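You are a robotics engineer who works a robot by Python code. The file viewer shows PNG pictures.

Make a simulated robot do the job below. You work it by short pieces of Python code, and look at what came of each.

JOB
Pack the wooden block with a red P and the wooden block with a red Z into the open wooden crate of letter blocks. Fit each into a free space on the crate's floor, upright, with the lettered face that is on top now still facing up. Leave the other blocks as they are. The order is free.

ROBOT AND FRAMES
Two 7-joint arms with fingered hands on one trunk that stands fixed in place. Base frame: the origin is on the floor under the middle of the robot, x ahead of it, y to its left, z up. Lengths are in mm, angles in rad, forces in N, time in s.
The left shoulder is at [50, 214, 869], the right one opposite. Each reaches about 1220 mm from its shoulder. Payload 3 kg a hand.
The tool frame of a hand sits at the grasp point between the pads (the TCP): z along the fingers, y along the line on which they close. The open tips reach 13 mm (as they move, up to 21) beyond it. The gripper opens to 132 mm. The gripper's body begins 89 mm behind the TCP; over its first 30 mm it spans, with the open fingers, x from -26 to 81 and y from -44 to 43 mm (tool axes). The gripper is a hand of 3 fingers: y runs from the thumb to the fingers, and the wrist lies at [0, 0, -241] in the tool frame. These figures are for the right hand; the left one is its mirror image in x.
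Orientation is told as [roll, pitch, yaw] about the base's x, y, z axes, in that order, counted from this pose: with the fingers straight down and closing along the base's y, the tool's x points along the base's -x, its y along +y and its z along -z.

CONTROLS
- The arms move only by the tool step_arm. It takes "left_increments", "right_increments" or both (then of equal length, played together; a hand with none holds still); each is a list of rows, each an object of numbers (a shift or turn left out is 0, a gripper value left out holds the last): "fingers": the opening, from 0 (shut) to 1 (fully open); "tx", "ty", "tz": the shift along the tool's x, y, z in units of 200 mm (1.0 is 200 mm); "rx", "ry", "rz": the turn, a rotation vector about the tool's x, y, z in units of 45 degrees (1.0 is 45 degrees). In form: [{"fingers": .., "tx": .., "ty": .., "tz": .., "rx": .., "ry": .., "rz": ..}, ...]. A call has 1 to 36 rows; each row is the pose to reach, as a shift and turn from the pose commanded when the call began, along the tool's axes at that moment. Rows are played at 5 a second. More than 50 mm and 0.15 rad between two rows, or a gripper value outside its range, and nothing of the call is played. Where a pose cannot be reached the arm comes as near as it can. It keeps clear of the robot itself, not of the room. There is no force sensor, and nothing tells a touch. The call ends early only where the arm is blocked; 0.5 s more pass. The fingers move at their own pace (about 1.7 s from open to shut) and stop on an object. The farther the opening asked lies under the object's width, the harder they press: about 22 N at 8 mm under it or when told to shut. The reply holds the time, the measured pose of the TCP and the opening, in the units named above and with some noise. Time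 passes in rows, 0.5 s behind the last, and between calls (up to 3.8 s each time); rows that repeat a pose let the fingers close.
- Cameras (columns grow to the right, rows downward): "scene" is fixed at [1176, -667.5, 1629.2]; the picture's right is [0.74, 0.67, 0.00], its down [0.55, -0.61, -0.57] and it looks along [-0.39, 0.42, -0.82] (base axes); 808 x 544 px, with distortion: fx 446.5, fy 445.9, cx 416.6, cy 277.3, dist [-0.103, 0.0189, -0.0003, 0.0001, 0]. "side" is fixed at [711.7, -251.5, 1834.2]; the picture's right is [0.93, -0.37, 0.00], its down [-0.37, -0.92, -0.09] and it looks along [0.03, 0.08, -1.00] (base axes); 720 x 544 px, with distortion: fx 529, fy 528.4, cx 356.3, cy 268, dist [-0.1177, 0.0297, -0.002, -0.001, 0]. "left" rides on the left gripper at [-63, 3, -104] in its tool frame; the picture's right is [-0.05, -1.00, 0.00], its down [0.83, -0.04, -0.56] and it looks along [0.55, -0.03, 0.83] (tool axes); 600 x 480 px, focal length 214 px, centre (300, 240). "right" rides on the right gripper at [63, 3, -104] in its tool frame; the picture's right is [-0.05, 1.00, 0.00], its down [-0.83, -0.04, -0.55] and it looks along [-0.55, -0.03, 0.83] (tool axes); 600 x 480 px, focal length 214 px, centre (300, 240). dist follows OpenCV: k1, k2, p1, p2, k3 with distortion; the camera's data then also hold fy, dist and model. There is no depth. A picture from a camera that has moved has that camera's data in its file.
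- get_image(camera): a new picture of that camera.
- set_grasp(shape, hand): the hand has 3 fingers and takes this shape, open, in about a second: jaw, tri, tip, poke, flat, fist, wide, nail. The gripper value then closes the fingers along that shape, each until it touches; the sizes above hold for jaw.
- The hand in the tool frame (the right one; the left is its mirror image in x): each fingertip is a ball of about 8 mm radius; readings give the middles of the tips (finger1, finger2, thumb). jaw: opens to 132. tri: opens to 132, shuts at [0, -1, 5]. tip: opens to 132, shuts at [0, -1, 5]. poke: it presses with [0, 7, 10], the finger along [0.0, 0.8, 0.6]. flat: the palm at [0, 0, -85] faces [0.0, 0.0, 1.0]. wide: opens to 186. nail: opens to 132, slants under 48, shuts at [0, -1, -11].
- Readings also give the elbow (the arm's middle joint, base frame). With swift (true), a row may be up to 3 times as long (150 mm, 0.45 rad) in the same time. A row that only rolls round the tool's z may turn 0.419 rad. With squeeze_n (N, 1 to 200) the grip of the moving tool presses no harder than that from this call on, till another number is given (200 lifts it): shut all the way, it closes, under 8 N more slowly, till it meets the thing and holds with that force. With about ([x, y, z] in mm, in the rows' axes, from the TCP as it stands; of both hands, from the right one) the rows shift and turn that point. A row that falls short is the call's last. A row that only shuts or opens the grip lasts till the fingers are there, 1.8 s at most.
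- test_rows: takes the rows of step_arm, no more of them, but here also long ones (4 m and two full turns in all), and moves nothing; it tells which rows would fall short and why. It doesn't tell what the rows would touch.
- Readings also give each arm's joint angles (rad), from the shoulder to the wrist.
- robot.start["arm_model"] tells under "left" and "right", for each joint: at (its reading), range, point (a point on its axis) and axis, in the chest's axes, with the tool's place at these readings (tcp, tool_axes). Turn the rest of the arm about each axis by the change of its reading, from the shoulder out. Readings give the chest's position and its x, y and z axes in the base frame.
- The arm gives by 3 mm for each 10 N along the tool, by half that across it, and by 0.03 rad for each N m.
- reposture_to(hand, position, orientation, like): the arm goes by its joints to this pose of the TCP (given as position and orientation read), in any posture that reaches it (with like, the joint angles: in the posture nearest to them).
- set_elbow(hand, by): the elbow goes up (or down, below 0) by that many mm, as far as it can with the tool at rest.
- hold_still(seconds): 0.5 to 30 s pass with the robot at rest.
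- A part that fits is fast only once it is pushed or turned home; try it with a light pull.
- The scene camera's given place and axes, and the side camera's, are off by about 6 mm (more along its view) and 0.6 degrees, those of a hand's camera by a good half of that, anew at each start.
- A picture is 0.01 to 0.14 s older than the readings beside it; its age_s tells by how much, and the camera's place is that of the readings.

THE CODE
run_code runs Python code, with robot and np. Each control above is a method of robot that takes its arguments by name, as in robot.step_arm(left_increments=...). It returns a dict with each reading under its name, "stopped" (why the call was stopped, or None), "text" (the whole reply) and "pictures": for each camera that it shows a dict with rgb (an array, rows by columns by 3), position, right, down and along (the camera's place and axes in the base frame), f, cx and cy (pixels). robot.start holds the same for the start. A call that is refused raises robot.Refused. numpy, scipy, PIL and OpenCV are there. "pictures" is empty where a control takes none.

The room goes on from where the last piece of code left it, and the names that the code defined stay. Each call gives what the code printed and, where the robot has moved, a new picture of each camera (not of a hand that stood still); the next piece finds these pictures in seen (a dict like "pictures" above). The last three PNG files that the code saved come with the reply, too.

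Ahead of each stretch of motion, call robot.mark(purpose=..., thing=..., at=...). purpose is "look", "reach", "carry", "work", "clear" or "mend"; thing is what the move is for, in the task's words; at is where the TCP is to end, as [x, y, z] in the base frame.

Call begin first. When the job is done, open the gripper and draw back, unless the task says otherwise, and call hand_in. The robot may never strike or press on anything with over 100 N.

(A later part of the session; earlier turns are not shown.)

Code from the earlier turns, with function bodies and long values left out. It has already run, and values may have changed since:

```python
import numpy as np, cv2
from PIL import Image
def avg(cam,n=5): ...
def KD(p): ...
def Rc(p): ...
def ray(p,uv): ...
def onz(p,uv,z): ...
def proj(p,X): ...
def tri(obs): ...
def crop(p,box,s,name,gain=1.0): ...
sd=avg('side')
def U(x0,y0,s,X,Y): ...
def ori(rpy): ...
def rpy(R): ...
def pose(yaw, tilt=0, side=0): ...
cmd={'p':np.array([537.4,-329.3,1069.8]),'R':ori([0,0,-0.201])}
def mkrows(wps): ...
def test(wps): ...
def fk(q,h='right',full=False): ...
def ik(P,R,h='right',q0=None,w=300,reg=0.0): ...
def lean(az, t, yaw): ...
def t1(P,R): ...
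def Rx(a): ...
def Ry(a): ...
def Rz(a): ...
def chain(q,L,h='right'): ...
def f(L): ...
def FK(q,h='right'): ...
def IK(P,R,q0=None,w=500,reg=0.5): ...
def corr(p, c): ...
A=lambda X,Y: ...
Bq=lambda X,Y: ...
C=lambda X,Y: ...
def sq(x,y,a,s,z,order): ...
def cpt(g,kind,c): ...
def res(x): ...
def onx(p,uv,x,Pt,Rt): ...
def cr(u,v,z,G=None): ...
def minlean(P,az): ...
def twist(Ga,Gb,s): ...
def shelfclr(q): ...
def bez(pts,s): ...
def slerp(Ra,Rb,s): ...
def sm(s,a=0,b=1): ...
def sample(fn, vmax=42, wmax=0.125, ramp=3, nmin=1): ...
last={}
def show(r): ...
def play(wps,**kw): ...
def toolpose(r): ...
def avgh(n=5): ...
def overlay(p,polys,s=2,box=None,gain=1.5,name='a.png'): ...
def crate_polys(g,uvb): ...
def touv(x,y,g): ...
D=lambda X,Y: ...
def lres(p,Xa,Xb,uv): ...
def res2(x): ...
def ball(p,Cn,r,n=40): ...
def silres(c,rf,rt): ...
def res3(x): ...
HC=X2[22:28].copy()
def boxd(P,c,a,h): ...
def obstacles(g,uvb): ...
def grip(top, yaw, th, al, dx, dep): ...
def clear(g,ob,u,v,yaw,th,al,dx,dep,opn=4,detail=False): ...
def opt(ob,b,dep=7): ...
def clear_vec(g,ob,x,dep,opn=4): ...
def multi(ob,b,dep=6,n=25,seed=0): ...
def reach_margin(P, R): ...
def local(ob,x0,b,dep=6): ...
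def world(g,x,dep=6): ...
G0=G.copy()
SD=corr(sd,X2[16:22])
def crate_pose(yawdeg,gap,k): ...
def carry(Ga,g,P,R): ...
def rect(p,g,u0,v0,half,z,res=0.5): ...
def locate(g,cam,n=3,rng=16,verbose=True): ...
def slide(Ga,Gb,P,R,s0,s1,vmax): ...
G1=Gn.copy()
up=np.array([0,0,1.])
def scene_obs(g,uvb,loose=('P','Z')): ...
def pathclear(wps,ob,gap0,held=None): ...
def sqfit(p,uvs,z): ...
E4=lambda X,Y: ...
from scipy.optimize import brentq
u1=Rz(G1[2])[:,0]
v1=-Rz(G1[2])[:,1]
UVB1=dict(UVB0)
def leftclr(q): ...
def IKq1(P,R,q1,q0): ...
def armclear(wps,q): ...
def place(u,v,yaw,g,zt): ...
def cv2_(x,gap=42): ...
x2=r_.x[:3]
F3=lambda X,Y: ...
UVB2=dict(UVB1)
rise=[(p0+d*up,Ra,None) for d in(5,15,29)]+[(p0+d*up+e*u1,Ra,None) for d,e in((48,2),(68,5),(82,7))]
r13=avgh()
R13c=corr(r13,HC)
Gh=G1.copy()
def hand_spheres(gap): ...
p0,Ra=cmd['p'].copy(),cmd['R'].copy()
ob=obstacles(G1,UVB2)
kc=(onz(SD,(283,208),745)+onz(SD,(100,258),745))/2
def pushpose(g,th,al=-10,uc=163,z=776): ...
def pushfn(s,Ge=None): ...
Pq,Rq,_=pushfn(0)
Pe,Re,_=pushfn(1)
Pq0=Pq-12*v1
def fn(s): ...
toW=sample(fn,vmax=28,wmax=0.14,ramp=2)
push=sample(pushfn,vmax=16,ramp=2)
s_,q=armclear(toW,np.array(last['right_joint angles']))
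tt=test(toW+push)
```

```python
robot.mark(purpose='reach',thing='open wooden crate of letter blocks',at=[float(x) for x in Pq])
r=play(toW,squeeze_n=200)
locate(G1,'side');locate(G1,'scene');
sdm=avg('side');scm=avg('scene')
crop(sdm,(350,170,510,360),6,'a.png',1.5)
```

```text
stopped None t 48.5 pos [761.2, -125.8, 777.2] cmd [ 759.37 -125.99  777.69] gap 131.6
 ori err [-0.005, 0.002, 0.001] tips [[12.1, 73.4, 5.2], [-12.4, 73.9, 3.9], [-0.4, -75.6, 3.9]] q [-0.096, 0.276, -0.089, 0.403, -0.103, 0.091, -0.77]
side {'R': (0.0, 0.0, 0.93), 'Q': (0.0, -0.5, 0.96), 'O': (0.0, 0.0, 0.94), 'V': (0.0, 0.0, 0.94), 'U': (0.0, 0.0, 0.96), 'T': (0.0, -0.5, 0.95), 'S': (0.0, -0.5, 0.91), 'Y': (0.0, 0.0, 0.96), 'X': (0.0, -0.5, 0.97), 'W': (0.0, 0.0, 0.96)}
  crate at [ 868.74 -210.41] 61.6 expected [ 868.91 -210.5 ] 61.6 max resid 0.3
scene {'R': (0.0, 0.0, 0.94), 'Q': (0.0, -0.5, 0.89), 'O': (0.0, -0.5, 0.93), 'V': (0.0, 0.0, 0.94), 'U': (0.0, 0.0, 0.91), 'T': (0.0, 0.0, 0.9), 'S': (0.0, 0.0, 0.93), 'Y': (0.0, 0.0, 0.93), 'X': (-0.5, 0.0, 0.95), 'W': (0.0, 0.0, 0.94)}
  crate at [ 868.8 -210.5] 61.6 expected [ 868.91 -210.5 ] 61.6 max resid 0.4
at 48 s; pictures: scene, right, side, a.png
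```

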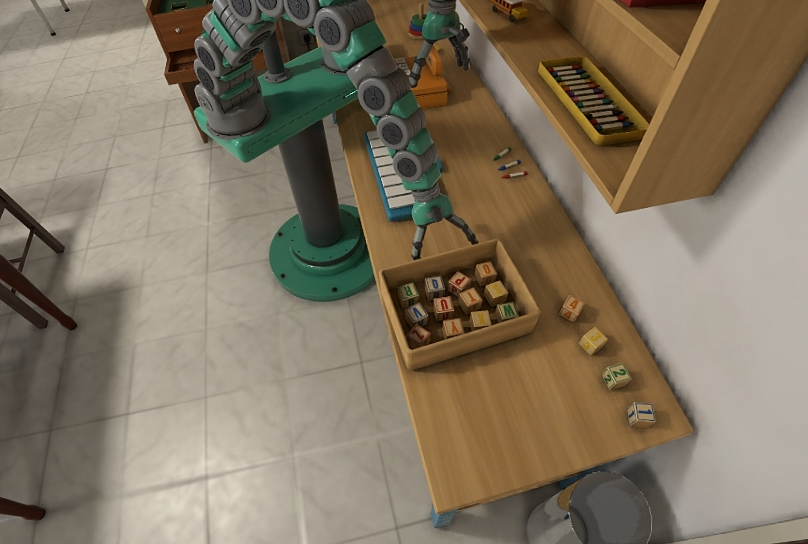

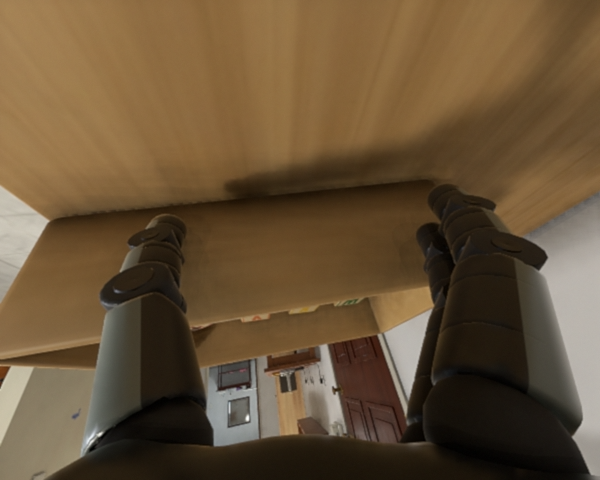

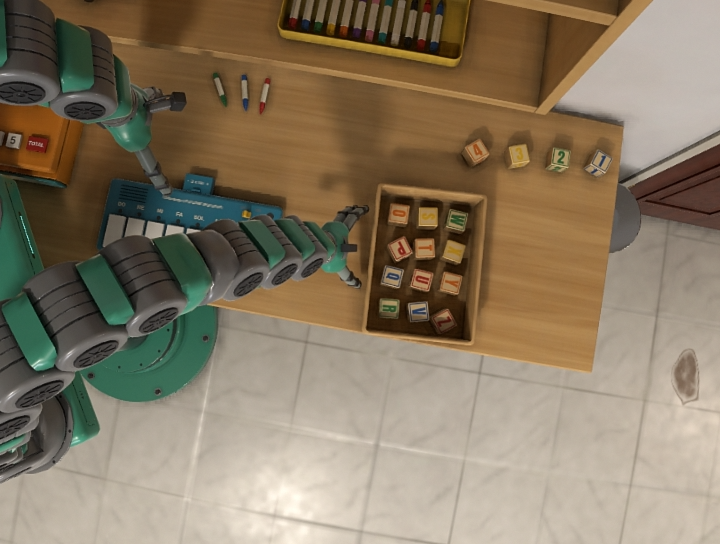

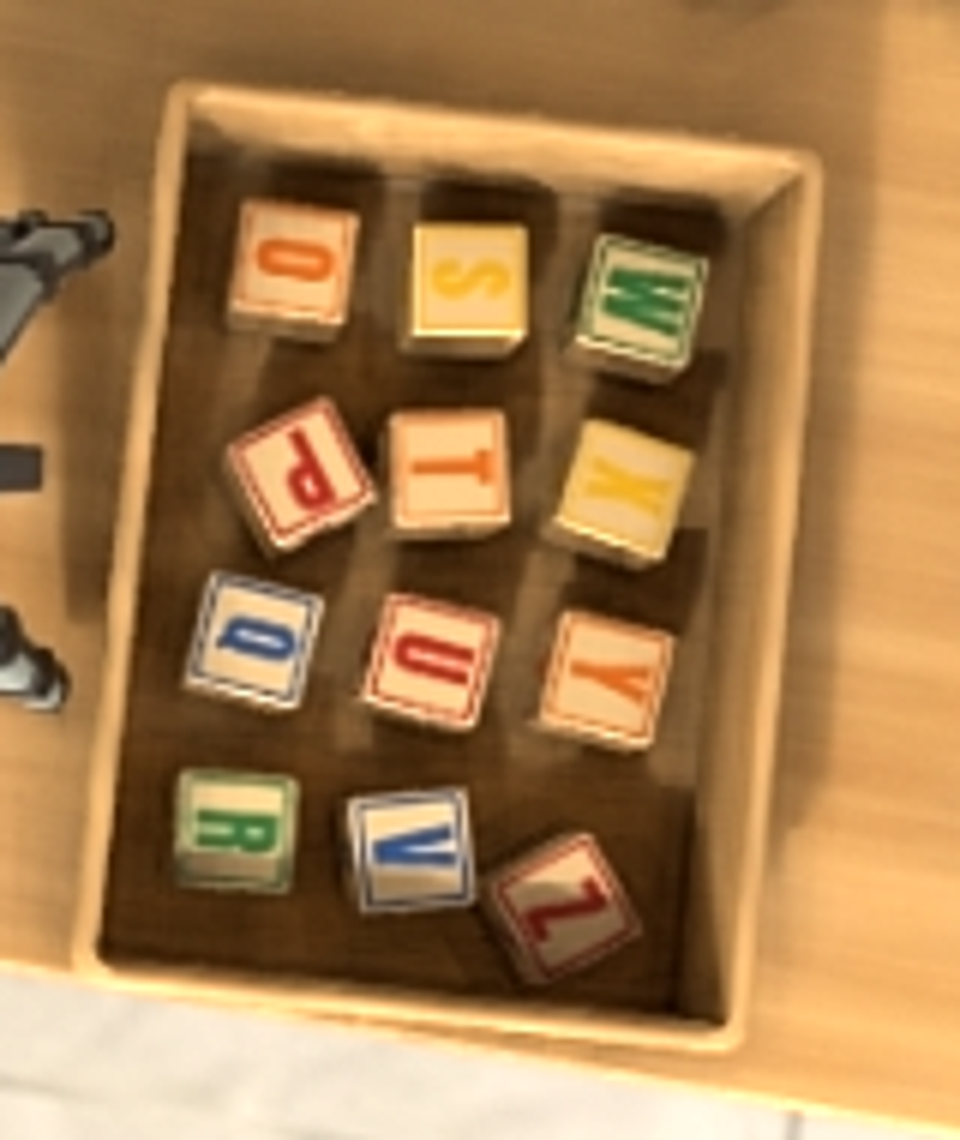

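```python
wps=[(Pq-5*v1,Rq,None),(Pq,Rq,None)]+sample(lambda s:pushfn(0.5*s),vmax=15,ramp=2);print(len(wps))
robot.mark(purpose='work',thing='open wooden crate of letter blocks (slide it back to its place)',at=[float(x) for x in Pe])
r=play(wps)
g=twist(G1,Gh,.5);ga=locate(g,'side',rng=30);gb=locate(g,'scene',rng=30)
```

```text
13
stopped None t 51.3 pos [886.2, -171.1, 776.5] cmd [ 887.39 -173.09  776.59] gap 131.4
 ori err [0.0, 0.001, 0.001] tips [[12.1, 73.4, 5.2], [-12.4, 73.9, 3.9], [-0.1, -75.8, 4.2]] q [0.206, 0.367, -0.29, 0.244, -0.25, 0.187, -0.386]
side {'R': (-2.0, -0.5, 0.97), 'Q': (-2.0, -1.0, 0.97), 'O': (-1.5, -2.0, 0.94), 'V': (-1.0, -0.5, 0.96), 'U': (-1.5, -1.0, 0.97), 'T': (-1.5, -1.5, 0.96), 'S': (-1.0, -2.5, 0.95), 'Y': (-1.0, -1.0, 0.96), 'X': (-1.0, -1.5, 0.97), 'W': (-0.5, -2.0, 0.96)}
  crate at [ 971.72 -266.33] 53.5 expected [ 973.51 -266.06] 53.0 max resid 0.5
scene {'R': (-2.0, -0.5, 0.96), 'Q': (-2.0, -0.5, 0.9), 'O': (-1.5, -2.5, 0.93), 'V': (-1.0, 0.0, 0.96), 'U': (-1.0, -1.5, 0.91), 'T': (-1.0, -1.5, 0.92), 'S': (-1.0, -2.0, 0.94), 'Y': (-0.5, -1.0, 0.93), 'X': (-1.0, -1.5, 0.95), 'W': (-0.5, -2.0, 0.93)}
  crate at [ 971.86 -266.24] 53.6 expected [ 973.51 -266.06] 53.0 max resid 0.5
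at 51 s; pictures: scene, right, side
```

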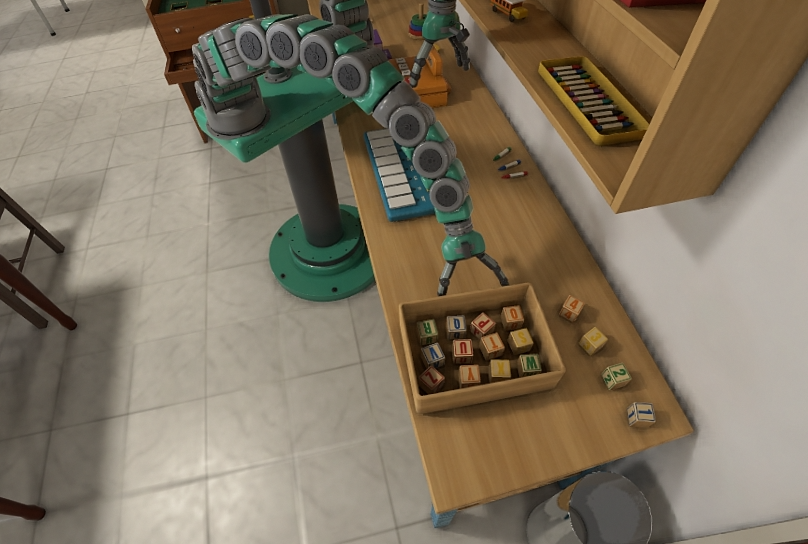

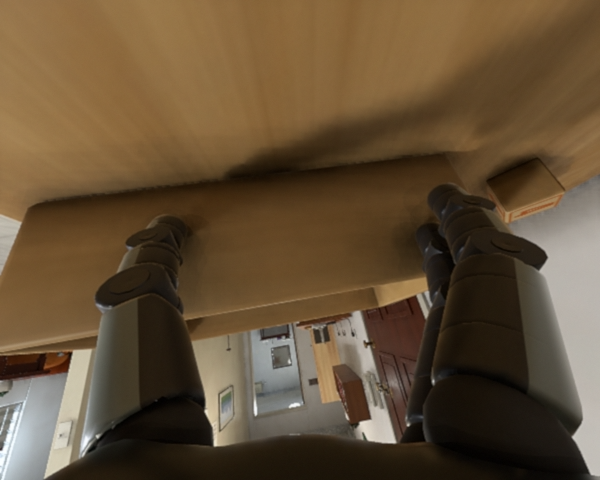

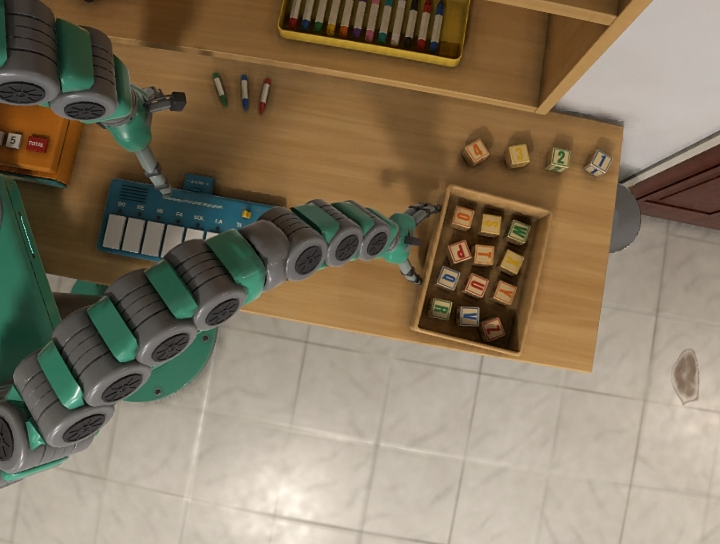

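```python
Ge=Gh.copy();Ge[:2]+=[1.8,0.3];Ge[2]-=np.radians(0.5)
def fn(s):
    t=0.5+0.5*s;a=pushfn(t);b=pushfn(t,Ge);return a[0]+(b[0]-a[0])*s,slerp(a[1],b[1],s),None
wps=sample(fn,vmax=15,ramp=2);tt=test(wps);print(len(wps),tt)
if tt.startswith('every'):
    r=play(wps)
    ga=locate(Gh,'side');gb=locate(Gh,'scene')
```

```text
11 every row is in reach
right fingertips at the last pose, as now bent (base frame): [[1046.0, -172.0, 773.0], [1058.0, -185.0, 789.0], [952.0, -287.0, 762.0]]
stopped None t 54.1 pos [999.5, -231.7, 776.4] cmd [1000.23 -230.76  775.47] gap 130.8
 ori err [-0.004, -0.0, -0.004] tips [[12.1, 73.4, 5.2], [-11.7, 72.6, 5.3], [-0.1, -75.8, 4.2]] q [0.194, 0.553, -0.23, -0.016, -0.644, 0.37, -0.361]
side {'R': (-3.0, 1.0, 0.98), 'Q': (-3.0, 0.5, 0.97), 'O': (-3.5, 1.0, 0.97), 'V': (-3.5, 0.5, 0.97), 'U': (-3.5, 1.0, 0.97), 'T': (-3.5, 1.0, 0.97), 'S': (-3.5, 1.0, 0.97), 'Y': (-3.5, 0.5, 0.98), 'X': (-3.5, 1.0, 0.99), 'W': (-3.5, 1.0, 0.98)}
  crate at [1066.8  -339.58] 44.3 expected [1068.65 -336.6 ] 44.4 max resid 0.5
scene {'R': (-3.0, 0.5, 0.95), 'Q': (-3.5, 0.5, 0.92), 'O': (-3.0, 1.0, 0.92), 'V': (-3.5, 0.5, 0.96), 'U': (-3.5, 0.5, 0.93), 'T': (-3.5, 1.0, 0.93), 'S': (-3.5, 1.0, 0.95), 'Y': (-3.5, 0.5, 0.96), 'X': (-3.5, 1.0, 0.97), 'W': (-3.5, 1.5, 0.97)}
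  crate at [1066.76 -339.53] 44.2 expected [1068.65 -336.6 ] 44.4 max resid 0.3
at 54 s; pictures: scene, right, side
```

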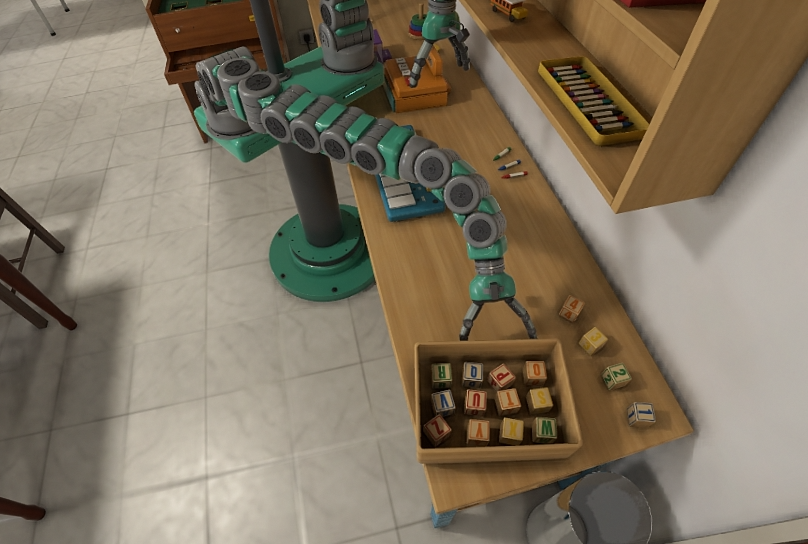

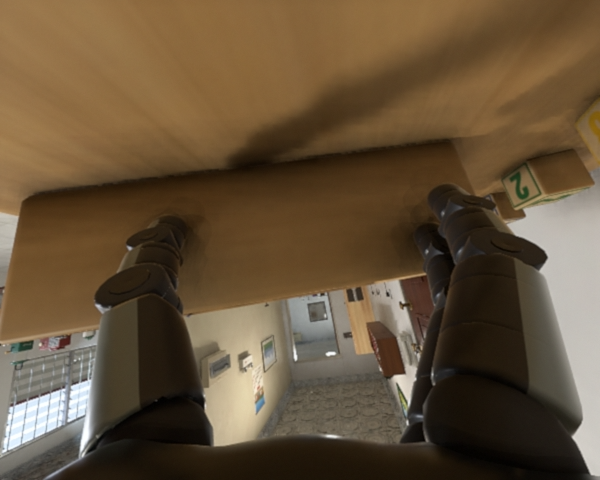

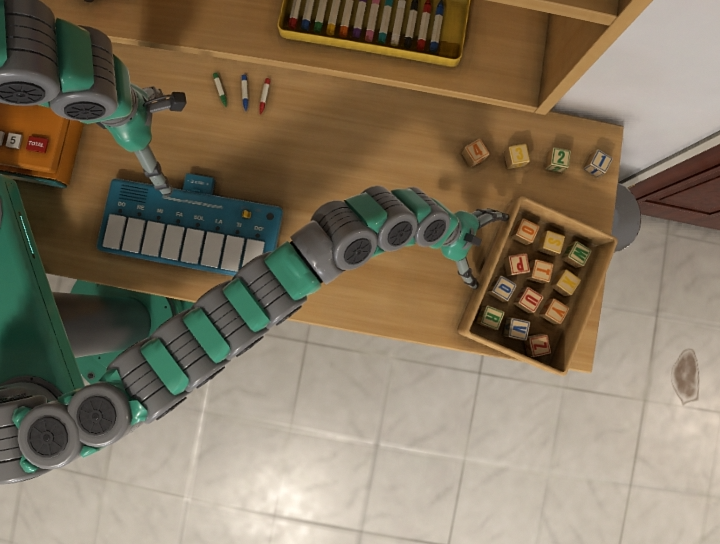

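```python
p0,Ra=cmd['p'].copy(),cmd['R'].copy();v0=-Rz(G0[2])[:,1]
Pend=np.array([850,-230,890.]);Rend=pose(-35,28,-8)
wps=sample(lambda s:(bez([p0,p0-55*v0+5*up,Pend+[45,15,-35],Pend],s),slerp(Ra,Rend,sm(s,.2,1)),None),vmax=35,ramp=2)
print(len(wps),pathclear(wps,obstacles(Gh,UVB2),132));print(armclear(wps,np.array(last['right_joint angles'])));tt=test(wps);print(tt)
if tt.startswith('every'):
    robot.mark(purpose='clear',thing='open wooden crate of letter blocks',at=[float(x) for x in Pend])
    r=play(wps)
    locate(Gh,'side');locate(Gh,'scene')
    sdf=avg('side');scf=avg('scene')
    W=Image.new('RGB',(1500,1150))
    W.paste(crop(sd,(450,125,635,380),4,None,1.4),(0,0));W.paste(crop(sdf,(450,125,635,380),4,None,1.4),(750,0));W.crop((0,0,1500,1020)).save('a.png')
    crop(scf,(405,328,595,473),6,'b.png',1.6)
```

```text
8 near:9 near:29 near:50 near:64 near:77 near:93 -u:105 -u:112
('199/211 195/205 198/204 208/211 224/227 245/236 259/242 265/243', array([ 0.06,  0.29, -0.1 ,  0.29, -0.13,  0.22, -0.8 ]))
every row is in reach
right fingertips at the last pose, as now bent (base frame): [[881.0, -162.0, 889.0], [898.0, -175.0, 900.0], [813.0, -294.0, 877.0]]
stopped None t 56.2 pos [849.7, -229.2, 889.9] cmd [ 850. -230.  890.] gap 131.3
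 ori err [0.003, -0.004, 0.002] tips [[12.1, 73.4, 5.2], [-12.2, 74.3, 4.7], [-0.1, -75.8, 4.2]] q [0.429, 0.279, -0.377, 0.243, 0.286, 0.251, -0.876]
side {'R': (-3.0, 1.0, 0.98), 'Q': (-3.0, 0.5, 0.97), 'O': (-3.5, 1.0, 0.97), 'V': (-3.5, 0.5, 0.97), 'U': (-3.5, 0.5, 0.97), 'T': (-3.5, 1.0, 0.97), 'S': (-3.5, 1.0, 0.97), 'Y': (-3.5, 0.5, 0.98), 'X': (-3.5, 1.0, 0.99), 'W': (-3.5, 1.0, 0.98)}
  crate at [1066.76 -339.54] 44.3 expected [1068.65 -336.6 ] 44.4 max resid 0.5
scene {'R': (-3.0, 0.5, 0.95), 'Q': (-3.5, 0.5, 0.92), 'O': (-3.0, 1.0, 0.92), 'V': (-3.5, 0.5, 0.96), 'U': (-3.5, 0.5, 0.93), 'T': (-3.5, 1.0, 0.93), 'S': (-3.5, 1.0, 0.96), 'Y': (-3.5, 0.5, 0.96), 'X': (-3.5, 1.0, 0.97), 'W': (-3.5, 1.5, 0.97)}
  crate at [1066.76 -339.53] 44.2 expected [1068.65 -336.6 ] 44.4 max resid 0.3
at 56 s; pictures: scene, right, side, a.png, b.png
```

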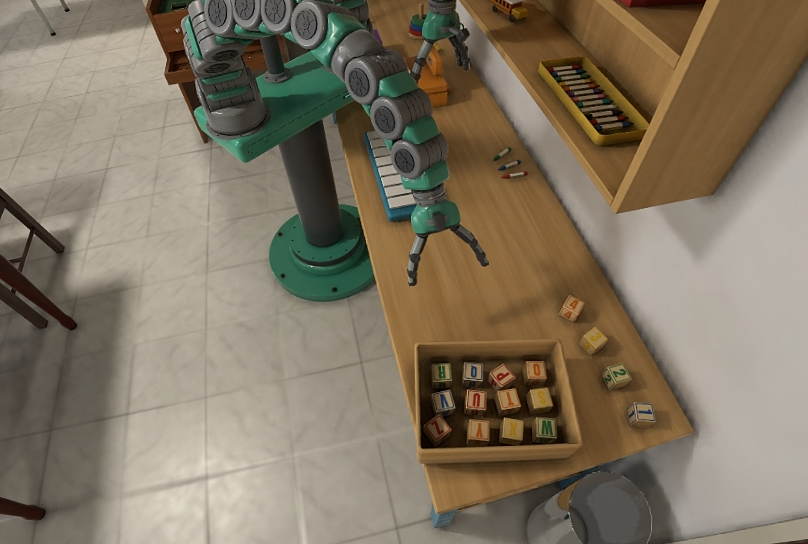

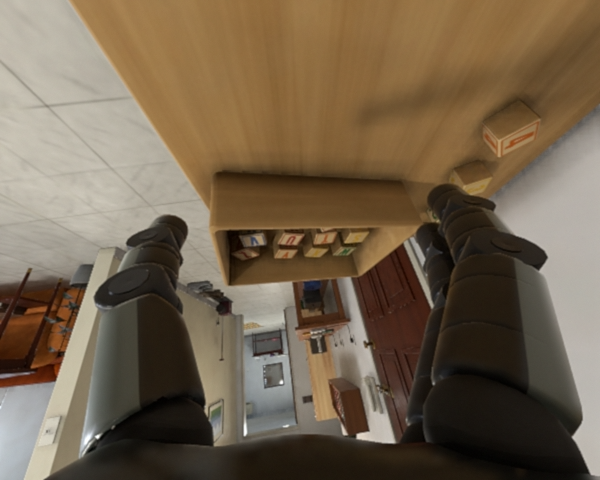

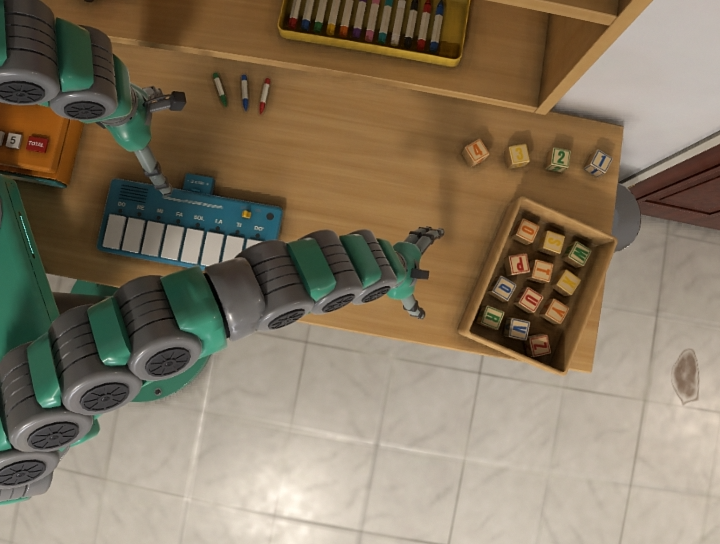

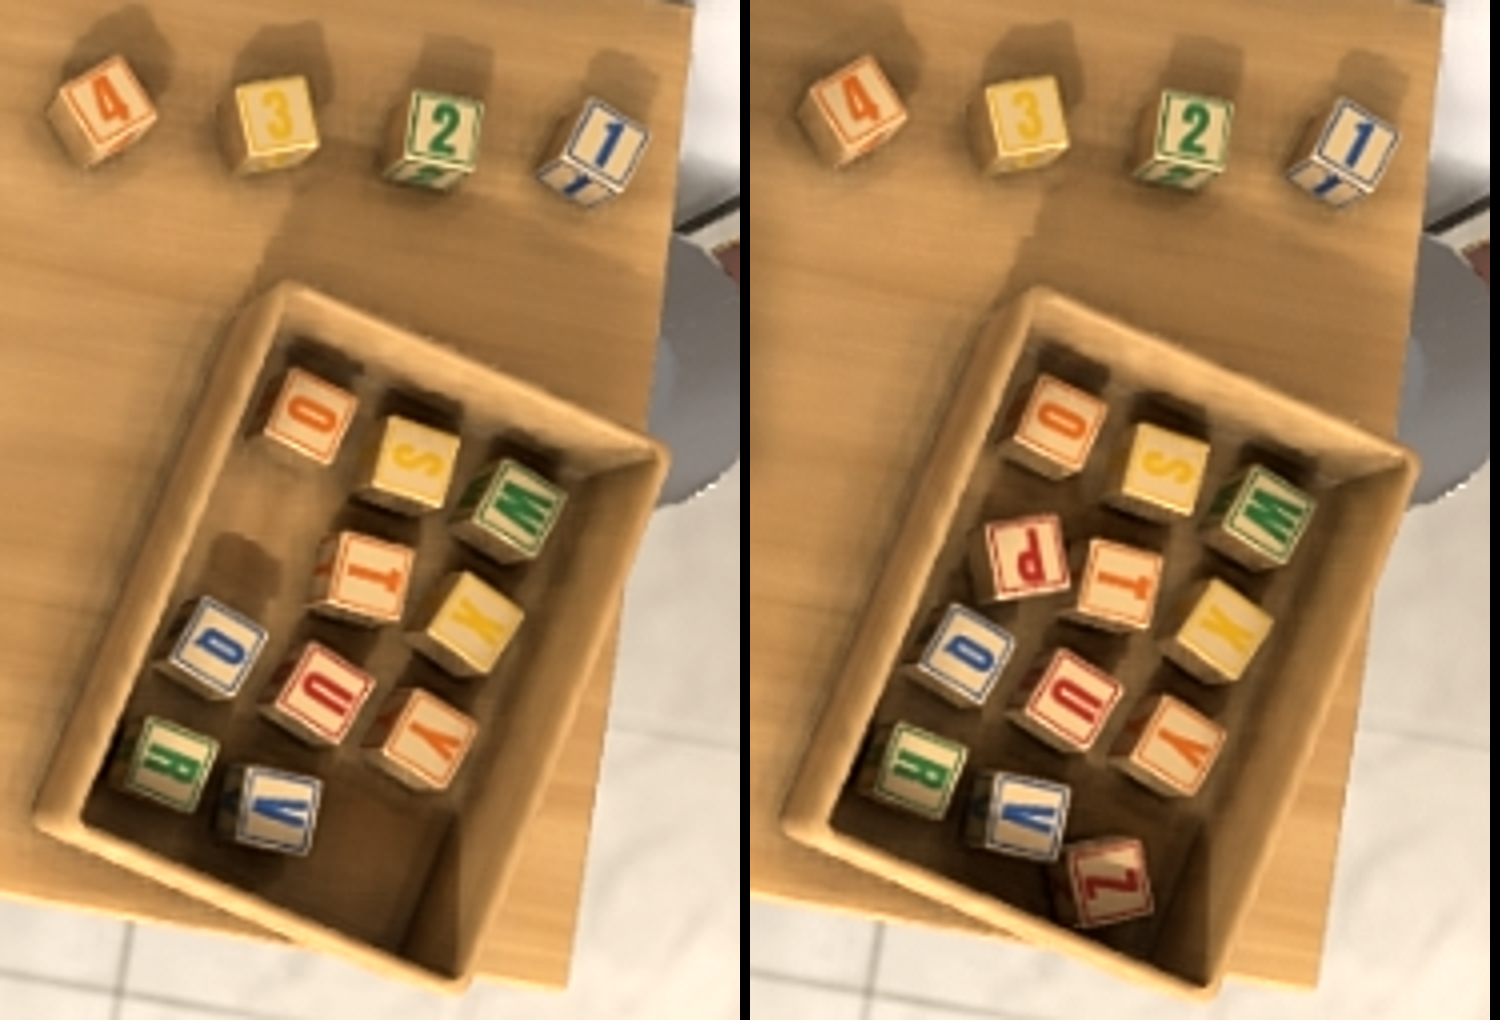

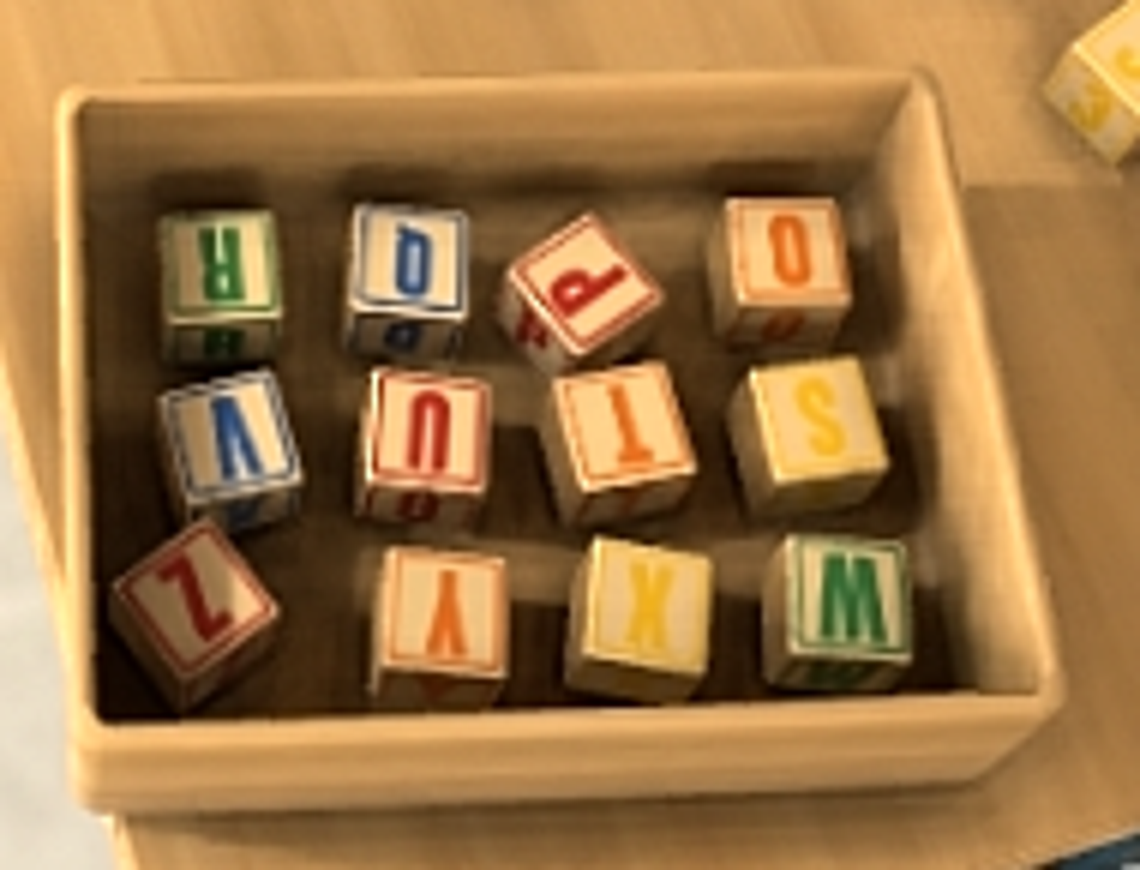

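Request:
hand_in()

```text
Handed in.
```

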